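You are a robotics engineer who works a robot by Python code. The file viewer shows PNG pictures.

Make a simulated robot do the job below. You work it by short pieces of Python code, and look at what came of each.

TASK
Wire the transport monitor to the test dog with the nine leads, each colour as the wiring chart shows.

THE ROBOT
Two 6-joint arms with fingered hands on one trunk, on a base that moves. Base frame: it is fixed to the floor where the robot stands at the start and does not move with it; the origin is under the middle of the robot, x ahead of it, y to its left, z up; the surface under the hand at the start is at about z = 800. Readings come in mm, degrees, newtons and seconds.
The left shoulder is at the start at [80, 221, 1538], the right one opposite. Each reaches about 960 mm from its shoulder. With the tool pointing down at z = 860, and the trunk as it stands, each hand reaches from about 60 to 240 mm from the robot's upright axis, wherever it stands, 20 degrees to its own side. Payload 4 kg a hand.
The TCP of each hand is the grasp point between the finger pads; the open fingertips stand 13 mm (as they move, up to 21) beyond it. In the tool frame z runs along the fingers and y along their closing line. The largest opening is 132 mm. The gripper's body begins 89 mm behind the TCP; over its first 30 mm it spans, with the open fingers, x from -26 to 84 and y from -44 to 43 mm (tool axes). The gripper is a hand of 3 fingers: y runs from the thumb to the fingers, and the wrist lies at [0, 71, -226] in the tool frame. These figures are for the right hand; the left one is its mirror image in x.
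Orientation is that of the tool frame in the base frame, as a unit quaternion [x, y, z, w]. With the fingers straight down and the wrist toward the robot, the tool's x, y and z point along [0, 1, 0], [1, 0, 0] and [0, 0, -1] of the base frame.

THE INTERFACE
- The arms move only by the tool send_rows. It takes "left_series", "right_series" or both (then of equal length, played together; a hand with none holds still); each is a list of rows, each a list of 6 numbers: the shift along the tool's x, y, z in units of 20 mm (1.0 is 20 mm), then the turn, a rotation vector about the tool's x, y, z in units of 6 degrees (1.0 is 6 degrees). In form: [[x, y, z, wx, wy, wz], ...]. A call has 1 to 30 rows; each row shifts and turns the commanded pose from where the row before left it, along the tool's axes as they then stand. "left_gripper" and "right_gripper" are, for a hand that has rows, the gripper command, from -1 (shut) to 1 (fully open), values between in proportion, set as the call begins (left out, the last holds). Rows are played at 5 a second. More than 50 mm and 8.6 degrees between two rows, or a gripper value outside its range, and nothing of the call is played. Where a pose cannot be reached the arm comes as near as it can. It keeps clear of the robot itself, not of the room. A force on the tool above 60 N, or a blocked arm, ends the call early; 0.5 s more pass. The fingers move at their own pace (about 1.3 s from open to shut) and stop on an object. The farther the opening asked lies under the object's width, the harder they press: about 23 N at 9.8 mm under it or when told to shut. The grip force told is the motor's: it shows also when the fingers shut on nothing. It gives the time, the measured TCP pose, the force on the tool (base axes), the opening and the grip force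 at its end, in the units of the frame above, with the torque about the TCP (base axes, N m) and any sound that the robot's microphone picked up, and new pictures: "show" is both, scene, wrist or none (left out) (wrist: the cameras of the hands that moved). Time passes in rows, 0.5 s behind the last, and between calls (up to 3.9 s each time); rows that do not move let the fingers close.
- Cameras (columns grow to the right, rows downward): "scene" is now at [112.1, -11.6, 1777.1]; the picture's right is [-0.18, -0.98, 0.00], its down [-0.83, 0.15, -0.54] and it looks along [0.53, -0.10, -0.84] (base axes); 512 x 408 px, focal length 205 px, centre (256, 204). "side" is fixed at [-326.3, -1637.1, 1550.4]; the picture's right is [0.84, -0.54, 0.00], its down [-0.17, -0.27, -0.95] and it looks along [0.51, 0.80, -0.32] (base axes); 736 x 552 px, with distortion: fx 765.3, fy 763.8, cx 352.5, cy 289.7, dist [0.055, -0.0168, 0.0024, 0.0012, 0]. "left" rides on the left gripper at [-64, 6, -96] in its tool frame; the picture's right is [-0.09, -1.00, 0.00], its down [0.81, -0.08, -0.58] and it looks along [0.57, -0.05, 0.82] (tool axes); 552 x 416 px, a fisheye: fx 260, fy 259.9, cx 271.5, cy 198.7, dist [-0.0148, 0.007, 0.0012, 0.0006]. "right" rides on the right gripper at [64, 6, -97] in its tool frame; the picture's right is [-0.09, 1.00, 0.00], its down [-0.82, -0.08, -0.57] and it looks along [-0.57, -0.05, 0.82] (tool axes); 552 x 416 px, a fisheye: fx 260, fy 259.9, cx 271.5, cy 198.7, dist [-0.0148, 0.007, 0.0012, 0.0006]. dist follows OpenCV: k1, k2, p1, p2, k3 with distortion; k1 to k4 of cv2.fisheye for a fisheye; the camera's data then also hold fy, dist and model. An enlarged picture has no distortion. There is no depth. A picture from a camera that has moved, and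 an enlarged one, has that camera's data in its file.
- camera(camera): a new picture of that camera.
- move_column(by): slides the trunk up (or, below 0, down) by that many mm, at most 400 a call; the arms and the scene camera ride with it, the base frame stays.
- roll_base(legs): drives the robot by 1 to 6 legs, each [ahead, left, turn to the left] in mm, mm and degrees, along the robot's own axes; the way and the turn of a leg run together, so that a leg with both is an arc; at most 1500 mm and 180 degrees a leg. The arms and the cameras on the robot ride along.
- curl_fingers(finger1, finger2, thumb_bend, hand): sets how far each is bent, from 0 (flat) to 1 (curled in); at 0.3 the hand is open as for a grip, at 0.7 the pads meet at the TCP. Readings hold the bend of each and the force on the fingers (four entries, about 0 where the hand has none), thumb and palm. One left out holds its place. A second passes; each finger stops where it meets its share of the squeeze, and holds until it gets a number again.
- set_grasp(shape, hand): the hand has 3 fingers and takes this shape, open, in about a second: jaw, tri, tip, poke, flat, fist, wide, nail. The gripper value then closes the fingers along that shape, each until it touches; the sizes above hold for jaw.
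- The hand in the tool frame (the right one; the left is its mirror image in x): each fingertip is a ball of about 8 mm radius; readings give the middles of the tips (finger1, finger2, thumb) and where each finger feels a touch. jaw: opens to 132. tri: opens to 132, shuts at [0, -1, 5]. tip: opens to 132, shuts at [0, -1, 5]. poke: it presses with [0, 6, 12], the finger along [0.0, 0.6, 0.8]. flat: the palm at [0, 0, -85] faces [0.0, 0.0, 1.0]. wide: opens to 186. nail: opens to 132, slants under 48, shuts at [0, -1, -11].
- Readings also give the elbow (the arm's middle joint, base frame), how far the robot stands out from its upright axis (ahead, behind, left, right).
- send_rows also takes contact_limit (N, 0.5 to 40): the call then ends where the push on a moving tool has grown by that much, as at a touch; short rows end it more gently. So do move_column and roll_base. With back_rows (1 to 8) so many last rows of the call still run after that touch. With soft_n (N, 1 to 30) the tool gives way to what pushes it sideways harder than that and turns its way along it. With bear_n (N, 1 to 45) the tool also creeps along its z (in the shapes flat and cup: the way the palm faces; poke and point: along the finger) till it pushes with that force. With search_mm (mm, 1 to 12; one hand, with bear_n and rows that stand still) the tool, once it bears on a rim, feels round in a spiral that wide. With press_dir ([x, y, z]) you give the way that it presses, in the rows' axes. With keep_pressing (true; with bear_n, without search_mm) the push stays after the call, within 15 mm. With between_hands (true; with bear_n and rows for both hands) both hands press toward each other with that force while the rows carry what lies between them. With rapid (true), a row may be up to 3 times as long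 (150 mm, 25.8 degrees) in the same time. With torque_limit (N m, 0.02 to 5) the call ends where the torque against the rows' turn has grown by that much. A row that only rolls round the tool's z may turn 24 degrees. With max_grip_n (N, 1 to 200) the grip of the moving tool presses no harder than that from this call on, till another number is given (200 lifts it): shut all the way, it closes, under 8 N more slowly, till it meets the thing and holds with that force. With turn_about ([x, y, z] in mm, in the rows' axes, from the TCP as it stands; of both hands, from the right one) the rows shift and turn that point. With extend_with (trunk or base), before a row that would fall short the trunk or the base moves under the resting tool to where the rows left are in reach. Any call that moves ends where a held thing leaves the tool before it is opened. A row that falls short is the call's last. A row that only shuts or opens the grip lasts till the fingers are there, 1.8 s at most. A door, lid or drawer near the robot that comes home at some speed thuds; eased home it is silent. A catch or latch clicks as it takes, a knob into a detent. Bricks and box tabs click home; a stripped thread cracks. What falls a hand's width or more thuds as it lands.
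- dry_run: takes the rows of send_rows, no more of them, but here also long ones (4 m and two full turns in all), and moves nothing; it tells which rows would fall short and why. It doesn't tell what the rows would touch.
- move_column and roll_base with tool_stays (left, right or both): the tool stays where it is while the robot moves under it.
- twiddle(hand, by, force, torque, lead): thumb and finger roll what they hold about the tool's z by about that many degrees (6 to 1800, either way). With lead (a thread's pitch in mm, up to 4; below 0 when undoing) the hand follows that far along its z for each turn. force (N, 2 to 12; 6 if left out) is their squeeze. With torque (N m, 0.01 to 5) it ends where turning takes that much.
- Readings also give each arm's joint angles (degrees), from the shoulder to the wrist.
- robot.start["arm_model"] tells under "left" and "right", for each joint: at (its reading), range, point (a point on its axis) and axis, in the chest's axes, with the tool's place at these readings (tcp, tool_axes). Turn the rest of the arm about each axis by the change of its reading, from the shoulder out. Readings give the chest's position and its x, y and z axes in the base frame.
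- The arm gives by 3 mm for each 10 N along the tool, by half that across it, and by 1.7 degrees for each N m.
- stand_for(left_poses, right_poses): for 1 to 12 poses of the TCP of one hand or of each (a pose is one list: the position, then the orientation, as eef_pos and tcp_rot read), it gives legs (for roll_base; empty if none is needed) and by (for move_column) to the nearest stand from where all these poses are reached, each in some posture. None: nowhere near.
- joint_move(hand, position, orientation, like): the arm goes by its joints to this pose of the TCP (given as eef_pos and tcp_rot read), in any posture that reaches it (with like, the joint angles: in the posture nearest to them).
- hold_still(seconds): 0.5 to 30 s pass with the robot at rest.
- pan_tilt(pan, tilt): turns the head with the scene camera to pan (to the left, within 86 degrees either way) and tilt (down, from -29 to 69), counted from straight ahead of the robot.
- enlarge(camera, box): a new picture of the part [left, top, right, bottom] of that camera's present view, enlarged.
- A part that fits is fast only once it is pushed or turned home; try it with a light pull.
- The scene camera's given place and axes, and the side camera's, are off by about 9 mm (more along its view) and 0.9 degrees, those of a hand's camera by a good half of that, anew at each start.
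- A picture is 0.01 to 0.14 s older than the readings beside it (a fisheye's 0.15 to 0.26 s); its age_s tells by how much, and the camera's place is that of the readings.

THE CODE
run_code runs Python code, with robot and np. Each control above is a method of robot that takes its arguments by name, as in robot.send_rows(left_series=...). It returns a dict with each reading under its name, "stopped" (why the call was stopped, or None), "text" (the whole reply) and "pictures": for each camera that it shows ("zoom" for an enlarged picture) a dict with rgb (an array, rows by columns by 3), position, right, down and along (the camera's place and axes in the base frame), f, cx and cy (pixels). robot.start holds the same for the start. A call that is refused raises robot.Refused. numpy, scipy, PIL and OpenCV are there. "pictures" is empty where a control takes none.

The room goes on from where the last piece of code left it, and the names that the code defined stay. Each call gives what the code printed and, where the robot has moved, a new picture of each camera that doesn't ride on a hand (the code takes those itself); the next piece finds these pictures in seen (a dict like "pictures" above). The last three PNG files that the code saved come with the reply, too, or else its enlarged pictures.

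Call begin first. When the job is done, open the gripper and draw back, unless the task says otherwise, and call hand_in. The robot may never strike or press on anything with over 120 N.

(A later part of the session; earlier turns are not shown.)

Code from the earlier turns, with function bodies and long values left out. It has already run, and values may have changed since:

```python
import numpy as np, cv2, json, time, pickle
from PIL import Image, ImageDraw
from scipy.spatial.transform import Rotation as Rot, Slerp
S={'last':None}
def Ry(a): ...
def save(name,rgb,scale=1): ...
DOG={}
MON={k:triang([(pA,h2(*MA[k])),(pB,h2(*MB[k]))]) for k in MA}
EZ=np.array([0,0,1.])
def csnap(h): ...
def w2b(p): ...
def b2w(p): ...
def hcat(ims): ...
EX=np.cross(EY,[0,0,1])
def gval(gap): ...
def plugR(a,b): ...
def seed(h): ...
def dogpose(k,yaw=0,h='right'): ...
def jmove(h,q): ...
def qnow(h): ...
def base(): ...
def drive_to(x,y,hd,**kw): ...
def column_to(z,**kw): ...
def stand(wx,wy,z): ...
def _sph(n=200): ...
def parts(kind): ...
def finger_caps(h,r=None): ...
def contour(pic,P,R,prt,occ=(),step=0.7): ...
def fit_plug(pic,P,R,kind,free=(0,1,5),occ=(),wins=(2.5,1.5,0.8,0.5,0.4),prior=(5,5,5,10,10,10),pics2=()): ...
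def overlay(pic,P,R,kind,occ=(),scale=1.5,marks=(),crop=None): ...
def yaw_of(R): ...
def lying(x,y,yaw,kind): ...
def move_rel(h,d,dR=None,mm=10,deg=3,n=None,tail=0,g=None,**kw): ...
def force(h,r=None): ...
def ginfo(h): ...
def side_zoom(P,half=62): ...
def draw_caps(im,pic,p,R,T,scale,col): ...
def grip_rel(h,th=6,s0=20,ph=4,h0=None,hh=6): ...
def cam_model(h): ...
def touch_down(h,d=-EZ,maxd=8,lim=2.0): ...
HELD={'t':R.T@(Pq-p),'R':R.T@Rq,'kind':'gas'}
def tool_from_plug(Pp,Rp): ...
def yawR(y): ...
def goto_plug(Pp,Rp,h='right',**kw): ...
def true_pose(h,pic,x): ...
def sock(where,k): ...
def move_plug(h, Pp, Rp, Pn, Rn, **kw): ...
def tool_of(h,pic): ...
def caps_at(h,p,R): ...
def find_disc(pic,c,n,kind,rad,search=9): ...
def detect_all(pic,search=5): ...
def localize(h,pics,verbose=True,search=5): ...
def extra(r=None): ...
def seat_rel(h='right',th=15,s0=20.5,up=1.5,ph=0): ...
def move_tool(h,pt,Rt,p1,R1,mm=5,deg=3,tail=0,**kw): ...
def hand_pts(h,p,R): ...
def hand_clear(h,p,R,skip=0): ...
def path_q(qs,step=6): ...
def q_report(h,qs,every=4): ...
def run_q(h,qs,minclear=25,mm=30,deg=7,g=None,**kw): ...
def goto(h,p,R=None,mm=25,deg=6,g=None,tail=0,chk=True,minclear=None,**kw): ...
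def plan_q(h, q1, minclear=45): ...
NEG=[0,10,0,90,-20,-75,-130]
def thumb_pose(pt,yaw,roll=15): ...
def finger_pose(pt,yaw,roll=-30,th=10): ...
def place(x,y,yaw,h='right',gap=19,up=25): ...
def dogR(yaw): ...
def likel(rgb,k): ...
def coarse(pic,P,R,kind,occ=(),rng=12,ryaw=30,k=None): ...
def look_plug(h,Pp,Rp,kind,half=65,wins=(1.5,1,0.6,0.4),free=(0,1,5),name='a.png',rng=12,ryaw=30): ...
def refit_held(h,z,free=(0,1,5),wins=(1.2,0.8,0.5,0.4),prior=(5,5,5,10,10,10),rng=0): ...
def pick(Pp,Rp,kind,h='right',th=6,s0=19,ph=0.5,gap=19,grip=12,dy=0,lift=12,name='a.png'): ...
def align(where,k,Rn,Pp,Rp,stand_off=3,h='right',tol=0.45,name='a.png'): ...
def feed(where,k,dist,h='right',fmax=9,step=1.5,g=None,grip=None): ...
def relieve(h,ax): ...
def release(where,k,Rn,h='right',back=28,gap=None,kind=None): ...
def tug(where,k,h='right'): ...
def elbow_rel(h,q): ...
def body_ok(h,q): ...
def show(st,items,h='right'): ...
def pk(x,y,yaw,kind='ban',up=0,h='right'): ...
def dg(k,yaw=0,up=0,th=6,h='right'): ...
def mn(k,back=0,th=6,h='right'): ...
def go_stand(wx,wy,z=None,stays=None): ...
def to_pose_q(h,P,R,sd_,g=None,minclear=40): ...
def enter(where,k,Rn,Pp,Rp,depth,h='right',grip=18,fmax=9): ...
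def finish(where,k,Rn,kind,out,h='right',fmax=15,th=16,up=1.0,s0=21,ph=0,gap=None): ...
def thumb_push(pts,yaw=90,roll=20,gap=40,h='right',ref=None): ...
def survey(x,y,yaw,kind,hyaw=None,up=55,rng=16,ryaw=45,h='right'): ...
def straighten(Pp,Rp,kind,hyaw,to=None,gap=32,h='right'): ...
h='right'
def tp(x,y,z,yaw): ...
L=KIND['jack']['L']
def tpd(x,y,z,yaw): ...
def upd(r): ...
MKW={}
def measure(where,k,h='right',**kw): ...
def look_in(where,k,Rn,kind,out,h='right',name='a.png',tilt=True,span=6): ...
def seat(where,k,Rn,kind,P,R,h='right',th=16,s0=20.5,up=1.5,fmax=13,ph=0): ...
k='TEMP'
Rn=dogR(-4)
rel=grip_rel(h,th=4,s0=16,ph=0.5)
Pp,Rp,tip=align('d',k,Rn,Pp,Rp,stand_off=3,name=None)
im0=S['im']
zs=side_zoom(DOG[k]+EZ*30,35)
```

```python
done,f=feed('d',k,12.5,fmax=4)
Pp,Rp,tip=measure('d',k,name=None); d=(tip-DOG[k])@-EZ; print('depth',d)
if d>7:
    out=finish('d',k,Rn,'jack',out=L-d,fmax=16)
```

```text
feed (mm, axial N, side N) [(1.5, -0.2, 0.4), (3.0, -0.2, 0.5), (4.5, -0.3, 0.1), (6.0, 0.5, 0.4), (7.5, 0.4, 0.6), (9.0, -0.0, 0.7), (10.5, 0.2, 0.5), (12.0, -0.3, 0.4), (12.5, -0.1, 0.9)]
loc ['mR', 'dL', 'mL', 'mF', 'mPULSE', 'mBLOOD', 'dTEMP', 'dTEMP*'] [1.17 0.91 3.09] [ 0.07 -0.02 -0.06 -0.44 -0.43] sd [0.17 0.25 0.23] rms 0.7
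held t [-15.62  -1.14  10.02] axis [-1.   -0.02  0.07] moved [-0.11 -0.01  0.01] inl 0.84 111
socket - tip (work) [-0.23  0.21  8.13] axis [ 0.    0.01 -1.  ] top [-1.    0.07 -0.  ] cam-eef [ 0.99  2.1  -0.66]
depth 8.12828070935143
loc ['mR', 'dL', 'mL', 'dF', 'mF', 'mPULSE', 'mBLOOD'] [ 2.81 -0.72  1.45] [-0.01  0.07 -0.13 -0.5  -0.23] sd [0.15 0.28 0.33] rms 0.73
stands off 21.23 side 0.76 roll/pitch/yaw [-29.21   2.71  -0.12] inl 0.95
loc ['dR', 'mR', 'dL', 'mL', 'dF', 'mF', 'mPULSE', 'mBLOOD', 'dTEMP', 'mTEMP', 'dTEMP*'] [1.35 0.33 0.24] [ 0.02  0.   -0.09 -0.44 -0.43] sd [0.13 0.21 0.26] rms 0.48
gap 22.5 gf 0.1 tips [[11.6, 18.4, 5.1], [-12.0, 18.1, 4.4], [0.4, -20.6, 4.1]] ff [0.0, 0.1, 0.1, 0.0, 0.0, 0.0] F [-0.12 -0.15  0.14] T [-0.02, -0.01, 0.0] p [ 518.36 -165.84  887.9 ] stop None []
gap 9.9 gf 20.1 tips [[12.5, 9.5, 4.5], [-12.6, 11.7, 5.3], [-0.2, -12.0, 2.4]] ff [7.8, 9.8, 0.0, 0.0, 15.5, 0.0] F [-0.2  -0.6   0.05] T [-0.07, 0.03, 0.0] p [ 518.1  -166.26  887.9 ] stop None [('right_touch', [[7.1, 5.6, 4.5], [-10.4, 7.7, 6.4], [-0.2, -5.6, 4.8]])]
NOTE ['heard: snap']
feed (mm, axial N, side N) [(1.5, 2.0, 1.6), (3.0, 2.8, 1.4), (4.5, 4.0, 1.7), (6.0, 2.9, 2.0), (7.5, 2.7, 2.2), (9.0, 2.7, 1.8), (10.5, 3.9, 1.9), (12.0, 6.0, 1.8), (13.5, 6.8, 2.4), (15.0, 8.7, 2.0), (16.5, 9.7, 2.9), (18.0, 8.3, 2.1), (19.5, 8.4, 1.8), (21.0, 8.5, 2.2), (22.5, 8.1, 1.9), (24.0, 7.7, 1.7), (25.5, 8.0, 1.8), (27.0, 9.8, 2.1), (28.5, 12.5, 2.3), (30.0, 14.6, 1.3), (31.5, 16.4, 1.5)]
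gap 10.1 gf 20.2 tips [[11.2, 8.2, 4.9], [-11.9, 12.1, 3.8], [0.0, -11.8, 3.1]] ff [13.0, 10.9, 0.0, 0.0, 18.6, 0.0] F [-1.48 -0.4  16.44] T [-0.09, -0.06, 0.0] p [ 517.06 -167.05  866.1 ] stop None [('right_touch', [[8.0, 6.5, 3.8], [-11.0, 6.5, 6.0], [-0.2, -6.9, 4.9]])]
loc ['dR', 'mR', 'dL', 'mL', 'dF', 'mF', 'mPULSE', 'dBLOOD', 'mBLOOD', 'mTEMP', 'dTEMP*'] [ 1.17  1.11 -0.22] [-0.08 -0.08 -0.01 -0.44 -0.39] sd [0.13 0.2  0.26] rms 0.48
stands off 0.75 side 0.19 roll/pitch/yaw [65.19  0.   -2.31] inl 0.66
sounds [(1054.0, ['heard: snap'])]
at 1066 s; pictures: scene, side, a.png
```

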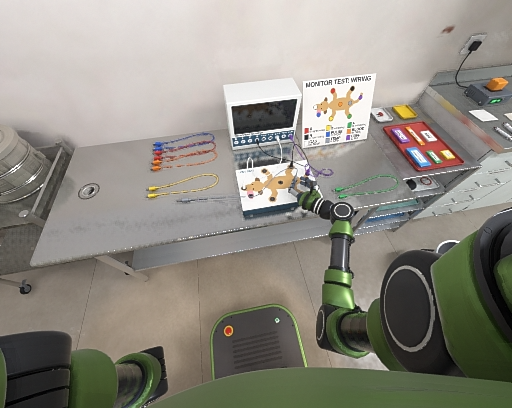

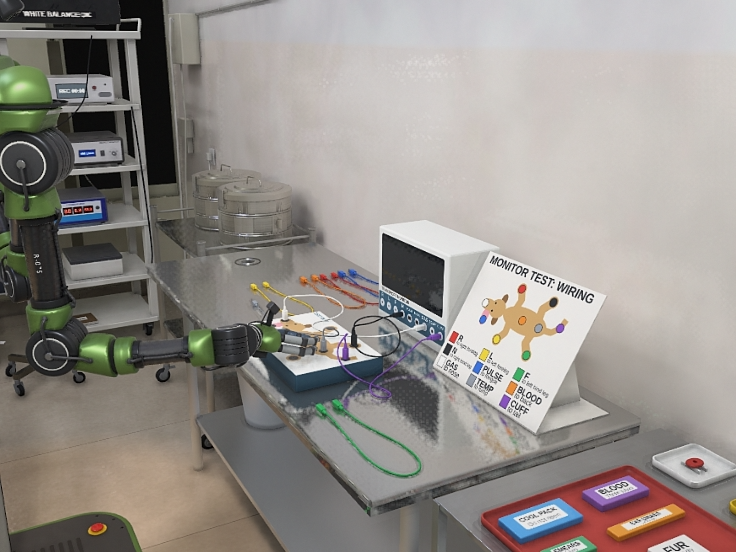

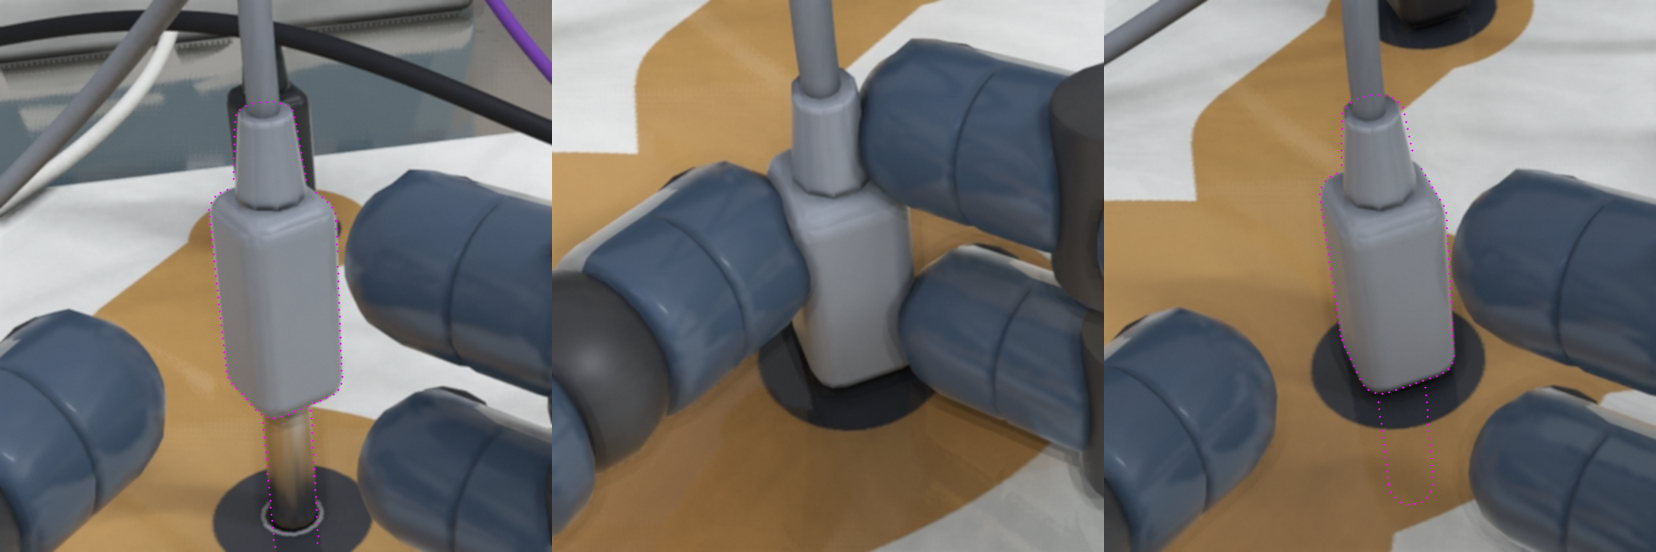

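```python
move_rel(h,Rn[:,2]*35+EZ*10,mm=8); move_rel(h,Rn[:,2]*10+EZ*100,mm=15,tail=2)
zs=side_zoom(DOG[k]+EZ*20,45); save('b.png',zs['rgb'],1.4)
b=b2w([*base()[:2],0])
P,R=pk(b[0]+500,b[1]+50,85,'jack',up=210)
to_pose_q(h,P,R,NEG,g=gval(24))
go_stand(30,240)
Pp,Rp=survey(540,345,86,'jack',up=55,rng=18,ryaw=21)
```

```text
plan clear 130
q [ -34.1   24.6    0.   119.1  -20.4 -107.4 -151.6] min clear 127
base [53.8, 237.5, -5.2] None
plug [538.61 336.2  806.  ] yaw 82.9 score 0.71 inl 0.87 206 cam-eef [-0.29  0.38 -1.  ]
at 1085 s; pictures: scene, side, b.png, a.png
```

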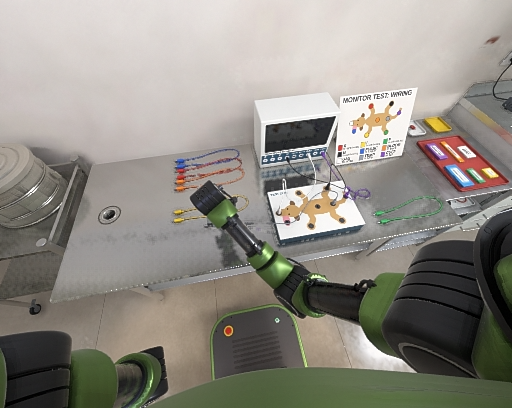

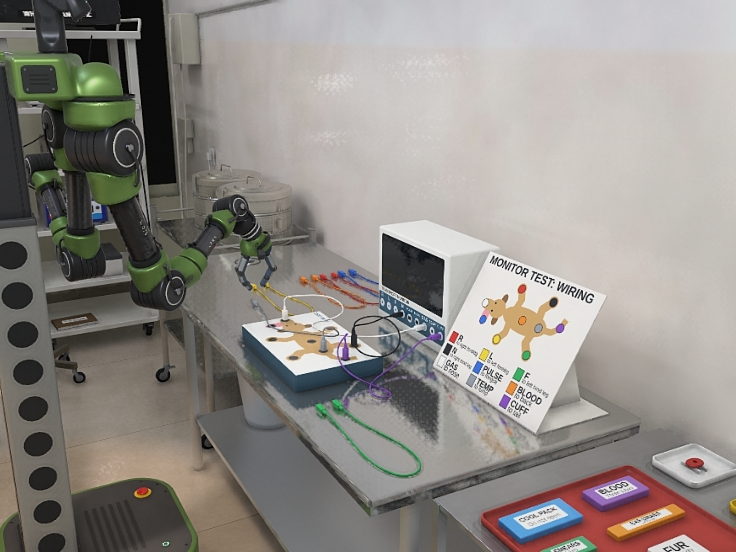

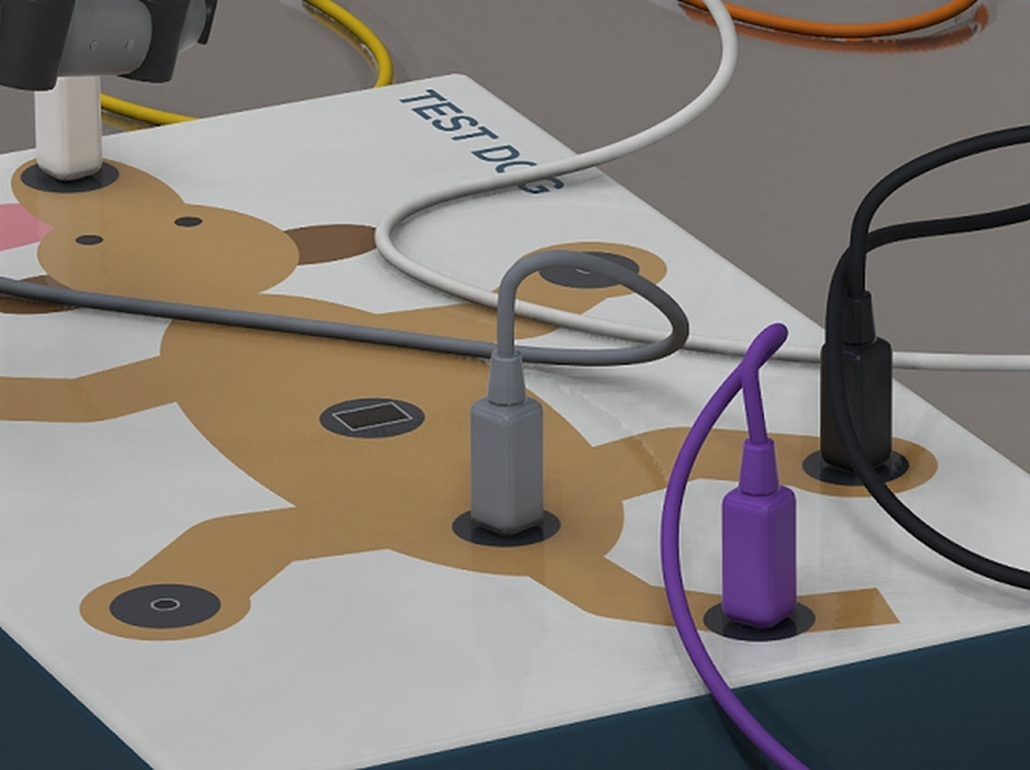

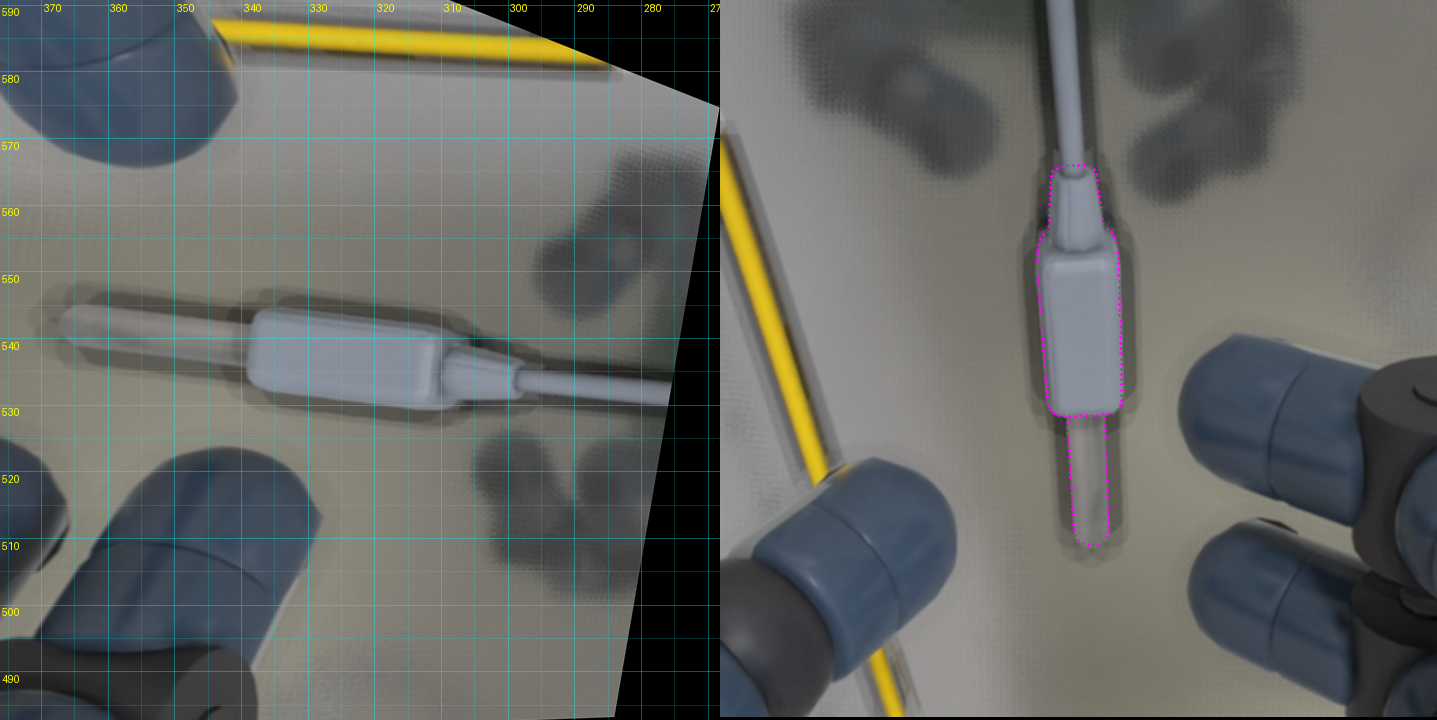

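```python
pick(Pp,Rp,'jack',s0=16,name='b.png')
goto_plug(w2b([520,290,880]),yawR(84),mm=12,deg=4)
goto_plug(w2b([500,200,980]),yawR(75),mm=15,deg=4)
go_stand(30,150); column_to(1580); ginfo(h)
goto_plug(w2b([640,0,1235]),yawR(50),mm=15,deg=4,tail=2)
z1=side_zoom(w2b([560,-150,1020]),170)
go_stand(30,-280); ginfo(h)
z2=side_zoom(w2b([560,-250,1020]),170)
hcat([z1['rgb'],z2['rgb']]).save('a.png')
```

```text
plug [539.62 336.31 806.  ] yaw 83.0 score 0.81 inl 0.98 200 cam-eef [-0.78 -0.43  0.79]
gap 21.2 gf 0.1 tips [[12.2, 16.1, 5.2], [-12.1, 17.7, 5.6], [-0.1, -18.3, 3.9]] ff [3.5, 0.0, 0.0, 0.1, 0.0, 0.0] F [-0.28 -0.46  2.98] T [-0.05, 0.09, 0.0] p [538.38 321.2  815.5 ] stop None [('right_touch', [[16.4, 15.8, 14.1], None, None])]
gap 9.5 gf 11.9 tips [[12.2, 13.1, 5.1], [-11.5, 12.0, 5.5], [0.0, -11.3, 4.1]] ff [8.3, 5.8, 0.0, 0.0, 11.1, 0.1] F [-0.71  0.21  3.32] T [-0.03, 0.06, -0.01] p [537.64 320.53 815.4 ] stop None [('right_touch', [[12.9, 7.5, 7.9], [-11.1, 6.3, 5.6], [-0.5, -6.5, 4.0]])]
held t [-14.77  -0.19  11.4 ] axis [-0.99 -0.03  0.1 ] moved [ 0.57 -0.44 -0.06] inl 0.78 131
gap 9.5 gf 11.9 tips [[12.2, 13.1, 5.1], [-11.5, 12.0, 5.5], [0.0, -11.3, 4.1]] ff [5.4, 5.8, 0.1, 0.0, 11.2, 0.1] F [-0.02  0.06  0.16] T [0.01, 0.0, 0.01] p [539.24 320.58 826.4 ] stop None [('right_touch', [[12.1, 6.9, 3.8], [-11.4, 6.1, 5.3], [-0.3, -6.6, 4.1]])]
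held t [-14.81  -0.11  11.41] axis [-0.99 -0.03  0.1 ] moved [-0.04  0.08  0.  ] inl 0.75 131
base [43.7, 145.2, -5.4] None
chest [44.1, 145.4, 1578.4] None
gap 8.9 gf 11.5 tips [[12.2, 13.1, 5.1], [-11.5, 12.0, 5.5], [0.0, -11.3, 4.1]] ff [5.0, 5.8, 0.0, 0.0, 10.8, 0.1] F [ 0.4   0.04 -0.5 ] T [0.03, -0.03, -0.02] p [ 493.14   95.26 1248.6 ] stop None [('right_touch', [[12.1, 7.6, 3.6], [-10.4, 5.8, 4.6], [-0.3, -5.4, 4.7]])]
base [6.5, -270.4, -5.3] None
gap 8.7 gf 11.7 tips [[12.2, 13.1, 5.1], [-12.1, 11.6, 5.0], [0.0, -11.3, 4.1]] ff [5.0, 6.3, 0.1, 0.0, 11.4, 0.1] F [-0.11  0.09 -0.3 ] T [0.05, 0.0, 0.02] p [ 630.95 -435.29 1246.1 ] stop None [('right_touch', [[12.0, 7.5, 4.2], [-11.7, 5.8, 5.3], [-0.2, -5.9, 3.9]])]
at 1111 s; pictures: scene, side, b.png, a.png
```

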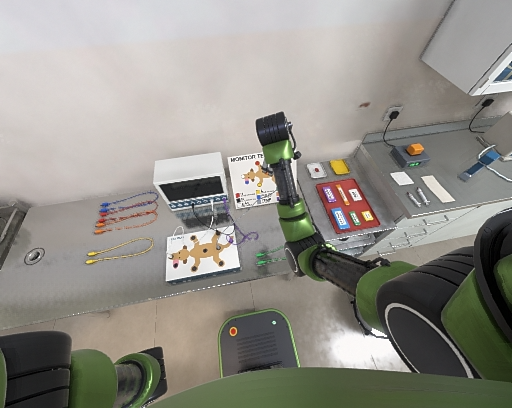

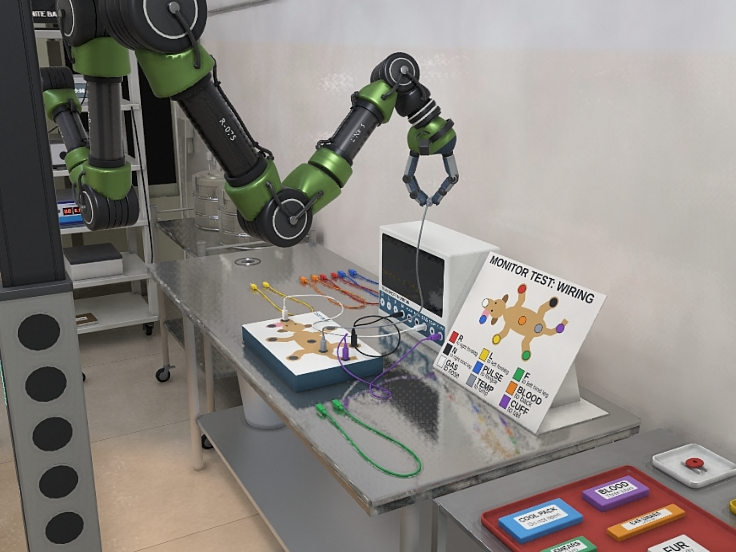

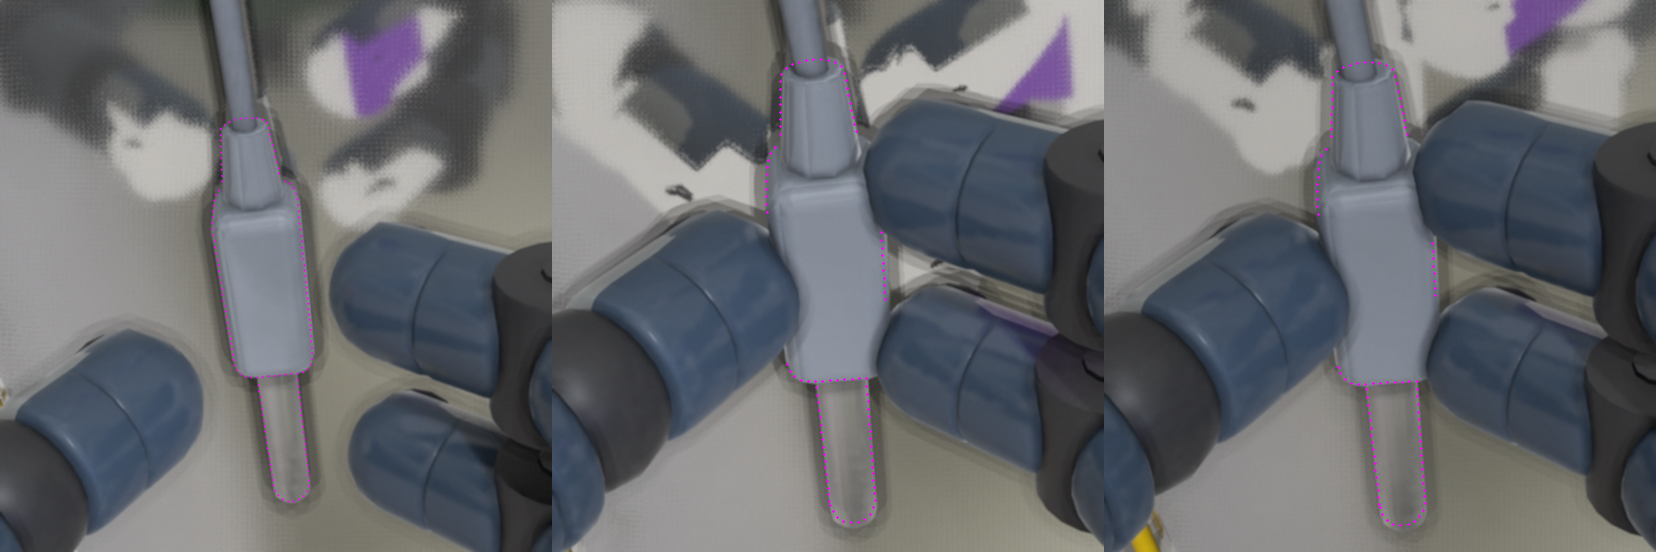

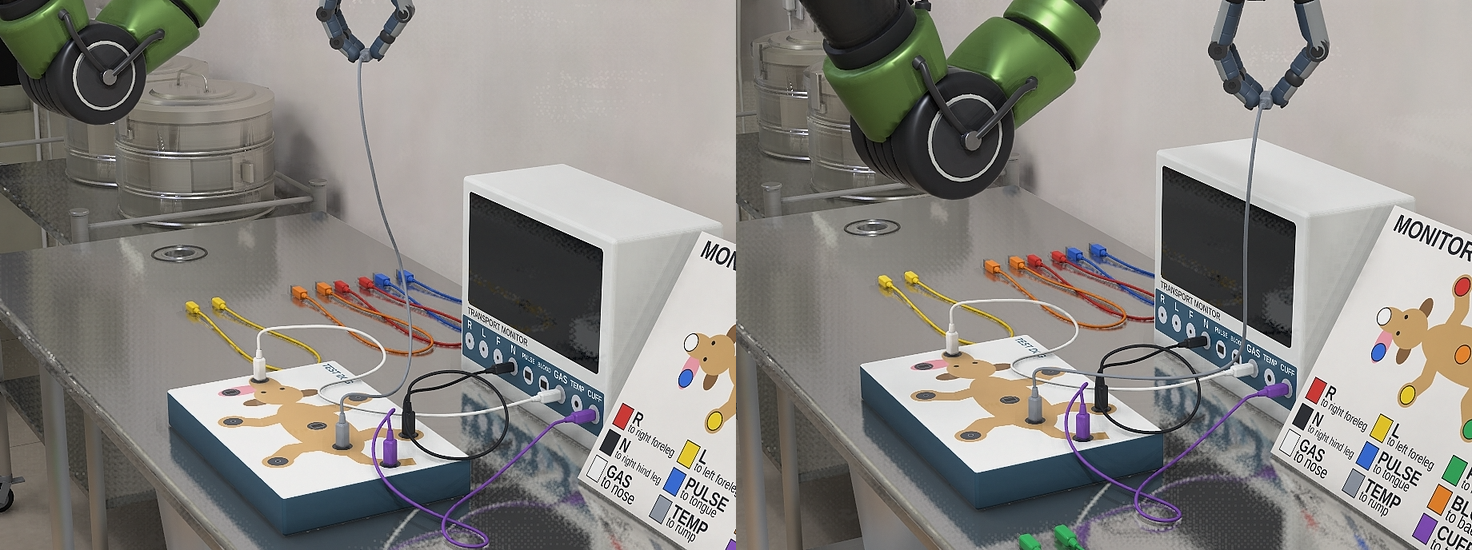

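```python
goto_plug(w2b([600,-540,1180]),yawR(20),mm=15,deg=4); column_to(1350); ginfo(h)
z1=side_zoom(w2b([600,-330,900]),130)
goto_plug(w2b([690,-430,930]),yawR(12),mm=15,deg=4)
go_stand(40,-120,stays='right')
goto_plug(w2b([740,-330,935]),yawR(5),mm=15,deg=4)
go_stand(40,70,stays='right')
goto_plug(w2b([755,-200,905]),yawR(0),mm=15,deg=4)
column_to(1300,tool_stays='right')
z2=side_zoom(w2b([660,-250,880]),110)
hcat([z1['rgb'],z2['rgb']]).save('a.png')
pic=csnap(h); save('b.png',pic['rgb'],1.8)
```

```text
chest [7.9, -270.0, 1350.2] None
gap 8.7 gf 12.1 tips [[12.0, 11.8, 5.2], [-12.1, 12.0, 4.6], [0.0, -11.3, 4.1]] ff [5.1, 6.3, 0.0, 0.0, 11.2, 0.0] F [0.38 0.23 0.2 ] T [-0.03, 0.04, 0.0] p [ 586.28 -541.32  963.1 ] stop None [('right_touch', [[11.8, 7.2, 3.4], [-10.6, 6.1, 5.1], [-0.2, -5.7, 4.0]])]
base [26.2, -119.6, -5.3] None
base [49.5, 69.6, -5.5] None
chest [51.0, 64.5, 1300.1] None
at 1136 s; pictures: scene, side, a.png, b.png
```

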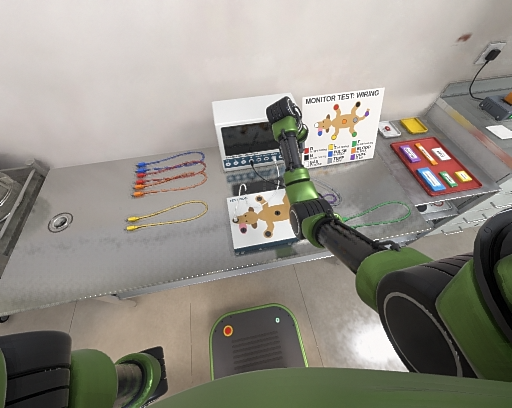

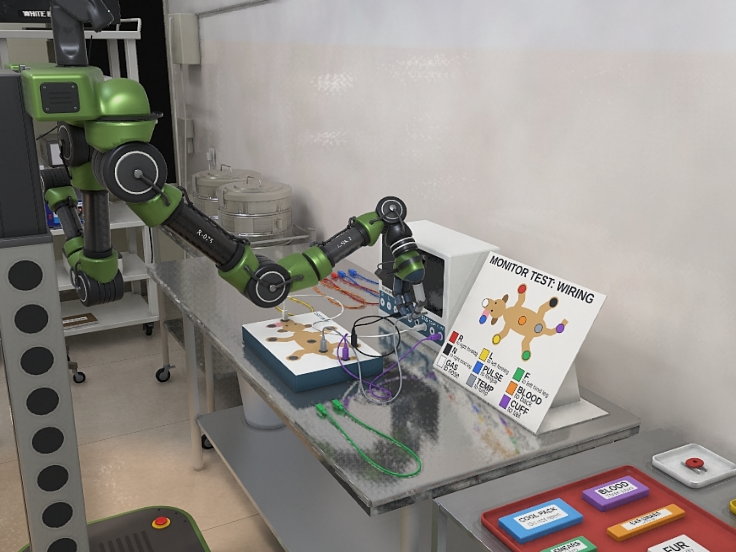

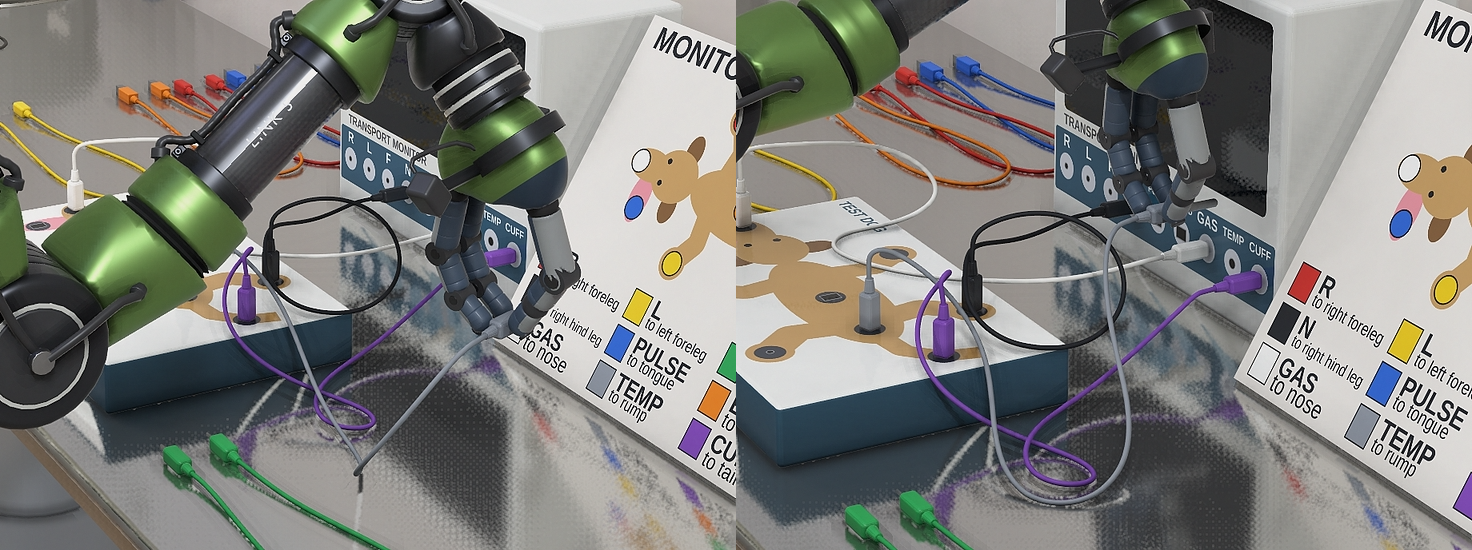

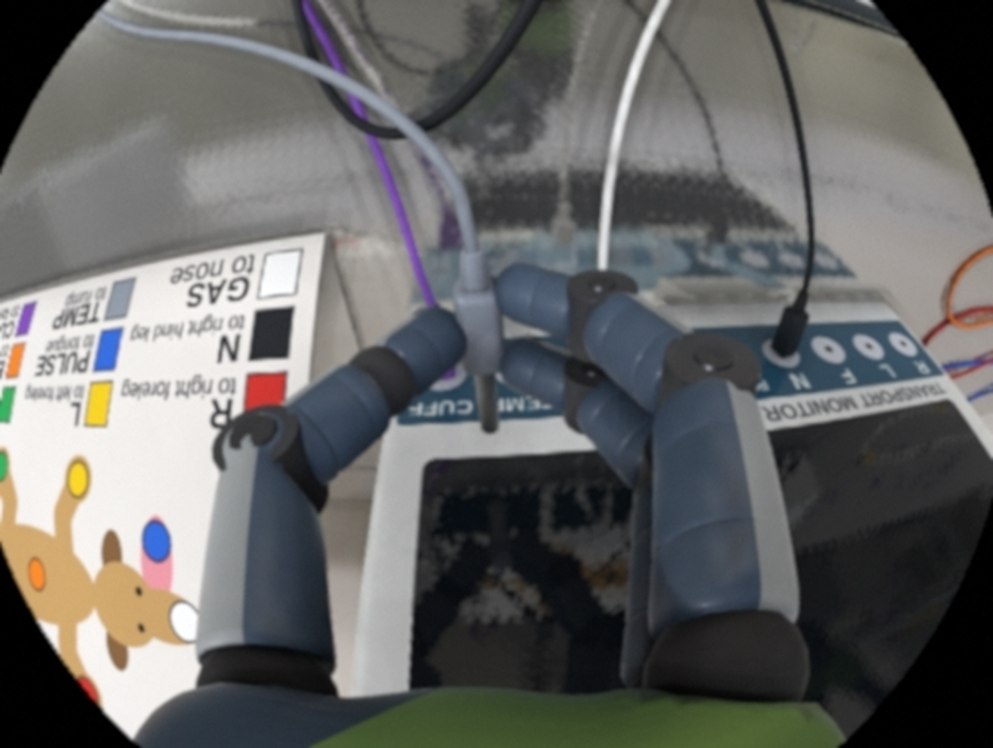

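```python
Rn=plugR(EX,EZ)
goto_plug(MON[k]-EX*(L+16)+EZ*25,Rn,mm=8,deg=3)
goto_plug(MON[k]-EX*(L+16),Rn,mm=5,deg=3,tail=3); ginfo(h)
Pp,Rp,tip=measure('m',k,wins=(3,2,1,0.5,0.4),free=(0,1,4,5),prior=(5,5,5,10,5,10))
zs=side_zoom(MON[k]-EX*30,35); save('b.png',zs['rgb'],1.4)
```

```text
gap 9.3 gf 12.3 tips [[12.0, 11.8, 5.2], [-12.1, 11.3, 4.4], [0.0, -11.3, 4.1]] ff [5.2, 6.4, 0.1, 0.0, 11.6, 0.1] F [ 0.16  0.05 -0.26] T [-0.01, 0.01, 0.03] p [ 747.55 -191.01  859.5 ] stop None [('right_touch', [[11.6, 7.6, 3.9], [-11.0, 5.7, 5.1], [0.6, -6.8, 4.1]])]
loc ['mR', 'mL', 'mF', 'mTEMP', 'mTEMP*', 'mCUFF*'] [ 0.67 -0.9  -0.12] [-0.04 -0.01 -0.06 -0.37 -0.45] sd [0.35 0.32 0.36] rms 0.42
held t [-15.25  -0.7   11.45] axis [-1.   -0.03  0.04] moved [-0.44 -0.59  0.04] inl 0.73 114
socket - tip (work) [15.12  2.39 -0.33] axis [ 1.   -0.    0.06] top [-0.06  0.    1.  ] cam-eef [-0.63 -0.21 -1.36]
at 1139 s; pictures: scene, side, a.png, b.png
```

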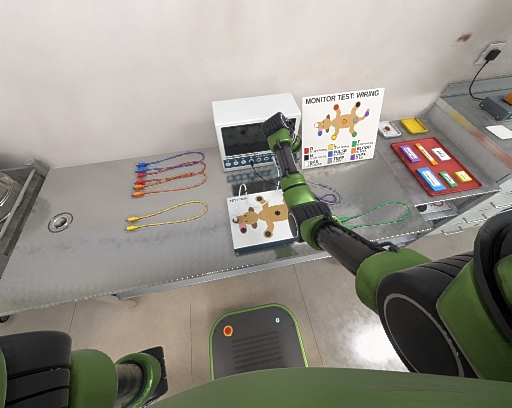

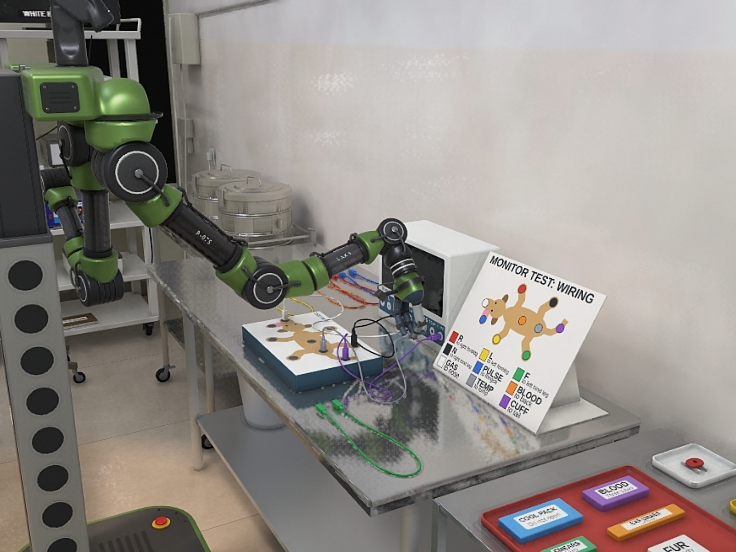

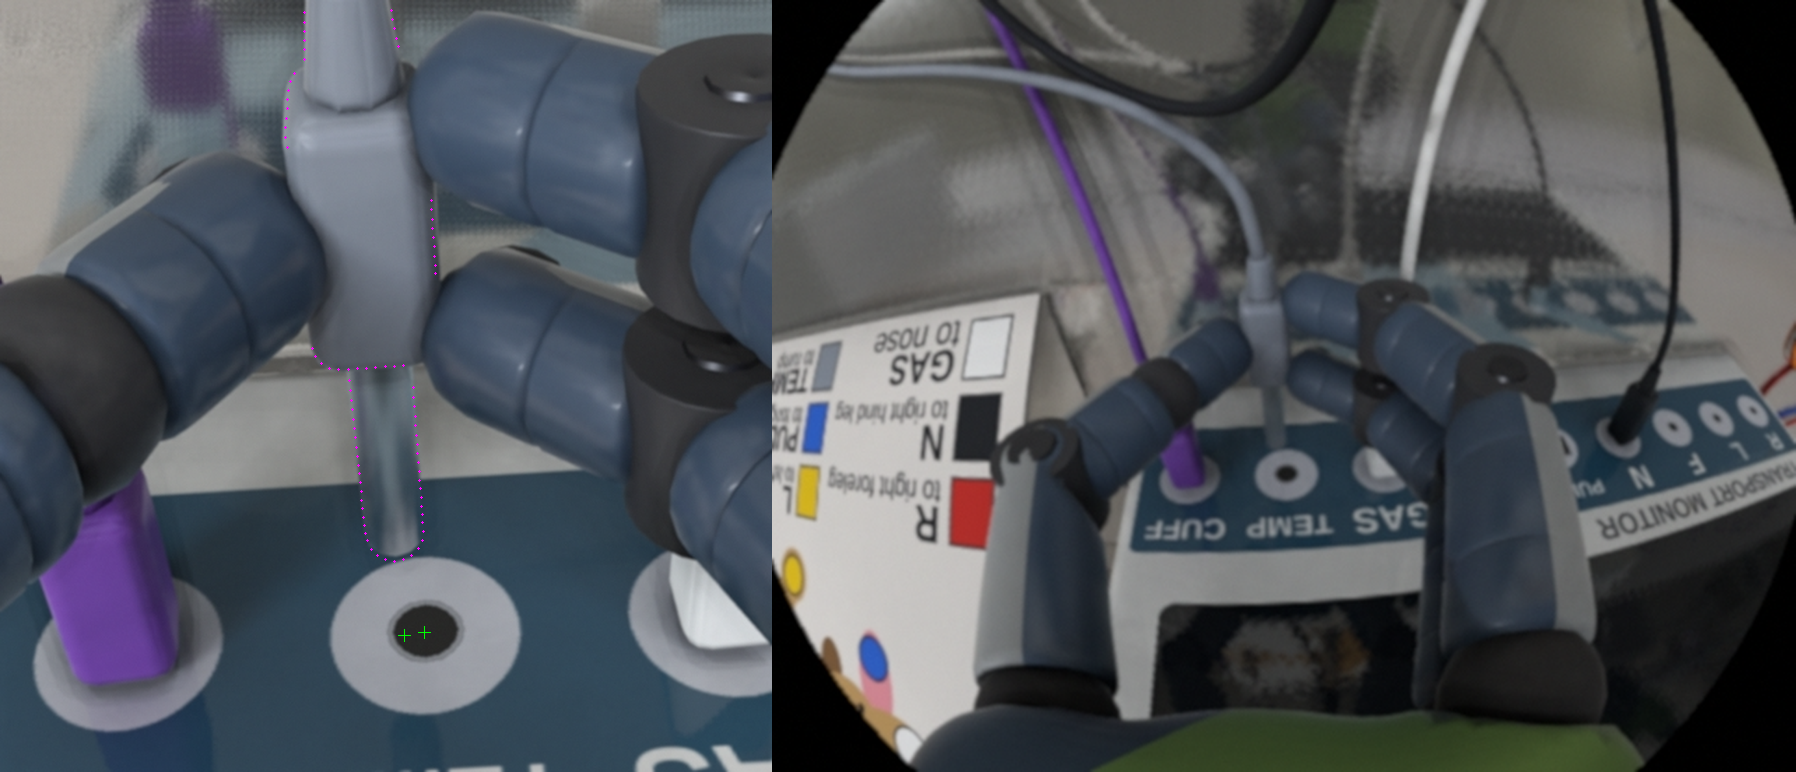

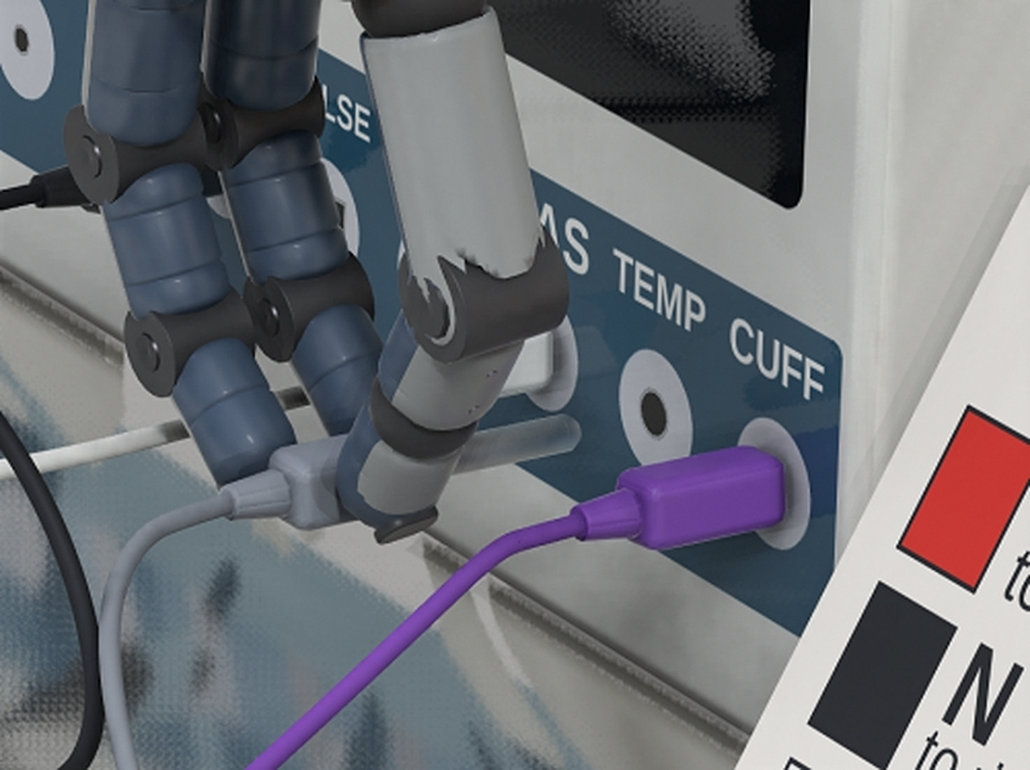

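```python
def set_pitch(z):
    R=HELD['R']; d=np.degrees(np.arcsin(z)-np.arcsin(R[2,0])); c=HELD['t']-R[:,0]*14
    R2=R@Ry(d); HELD['R']=R2; HELD['t']=c+R2[:,0]*14; print('axis',R2[:,0],'t',HELD['t'])
set_pitch(0.068)
Pp,Rp,tip=measure('m',k,name=None)
Pp,Rp,tip=enter('m',k,Rn,Pp,Rp,depth=12)
```

```text
axis [-1.   -0.03  0.07] t [-15.23  -0.7   11.81]
loc ['mR', 'mL', 'mF', 'mTEMP', 'mTEMP*', 'mCUFF*'] [ 0.67 -0.89 -0.1 ] [-0.03 -0.01 -0.06 -0.36 -0.43] sd [0.35 0.32 0.36] rms 0.41
held t [-15.48  -0.75  11.83] axis [-1.   -0.04  0.07] moved [-0.26 -0.06  0.02] inl 0.73 109
socket - tip (work) [14.8   2.49  0.81] axis [ 1.   -0.01  0.04] top [-0.04  0.    1.  ] cam-eef [-0.63 -0.19 -1.34]
loc ['mL', 'mF', 'mTEMP', 'mTEMP*'] [-0.07  0.64 -1.23] [ 0.    0.02 -0.02 -0.43 -0.46] sd [0.4  0.35 0.41] rms 0.48
held t [-15.58  -0.74  11.84] axis [-1.   -0.03  0.07] moved [-0.09  0.02  0.01] inl 0.71 110
socket - tip (work) [ 1.91 -0.6  -0.13] axis [1. 0. 0.] top [-0. -0.  1.] cam-eef [ 1.01 -0.35 -1.4 ]
loc ['mR', 'mL', 'mF', 'mTEMP', 'mTEMP*'] [ 0.72 -0.64 -0.7 ] [-0.06  0.01 -0.04 -0.37 -0.45] sd [0.41 0.35 0.41] rms 0.45
held t [-15.61  -0.72  11.84] axis [-1.   -0.03  0.07] moved [-0.03  0.02  0.  ] inl 0.68 110
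socket - tip (work) [ 1.89 -0.46  0.66] axis [1. 0. 0.] top [-0. -0.  1.] cam-eef [ 1.2  -0.44 -0.08]
loc ['mL', 'mF', 'mTEMP', 'mTEMP*'] [ 0.7  -0.62 -1.38] [-0.03  0.02 -0.06 -0.35 -0.44] sd [0.41 0.36 0.42] rms 0.52
held t [-15.52  -0.76  11.83] axis [-1.   -0.03  0.07] moved [ 0.09 -0.04 -0.01] inl 0.68 110
socket - tip (work) [ 2.61  0.16 -0.06] axis [ 1.   -0.01 -0.01] top [ 0.01 -0.    1.  ] cam-eef [ 0.39 -1.01 -0.82]
feed (mm, axial N, side N) [(1.5, 0.0, 0.1), (3.0, 0.1, 0.3), (4.5, 0.0, 0.4), (6.0, 0.6, 0.3), (np.float64(6.1), 1.0, 0.7)]
loc ['mF', 'mTEMP', 'mTEMP*'] [ 0.14  0.42 -0.81] [-0.02  0.01  0.01 -0.43 -0.43] sd [0.4  0.35 0.41] rms 0.45
held t [-15.32  -0.8   11.82] axis [-1.   -0.04  0.07] moved [ 0.2  -0.04 -0.01] inl 0.76 109
socket - tip (work) [-4.04  0.27  0.19] axis [ 1.   -0.01 -0.01] top [ 0.01 -0.    1.  ] cam-eef [-0.14 -0.47 -1.81]
feed (mm, axial N, side N) [(1.5, 0.7, 0.4), (3.0, 0.2, 0.9), (4.5, 0.6, 1.0), (6.0, 0.4, 0.7), (7.5, 0.4, 0.7), (9.0, 2.0, 2.3), (np.float64(10.0), 3.2, 2.2)]
gap 8.8 gf 18.2 tips [[12.1, 11.9, 3.9], [-11.9, 11.1, 4.2], [0.0, -11.3, 4.1]] ff [8.3, 9.5, 0.0, 0.1, 17.0, 0.0] F [-3.22  0.38 -2.16] T [0.01, 0.06, 0.03] p [ 774.19 -187.96  861.9 ] stop None [('right_touch', [[11.7, 5.8, 3.8], [-11.9, 6.0, 4.6], [-0.2, -6.1, 3.9]])]
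loc ['mL', 'mF', 'mTEMP*'] [-0.86 -0.71 -1.65] [ 0.03  0.04 -0.07  0.05 -0.28] sd [0.49 0.35 0.52] rms 0.52
held t [-14.67  -0.76  11.78] axis [-1.   -0.02  0.07] moved [ 0.65  0.04 -0.04] inl 0.77 106
socket - tip (work) [-11.21  -0.18   0.21] axis [ 1.    0.01 -0.01] top [ 0.01 -0.    1.  ] cam-eef [ 0.03 -0.99 -1.04]
at 1157 s; pictures: scene, side, a.png
```

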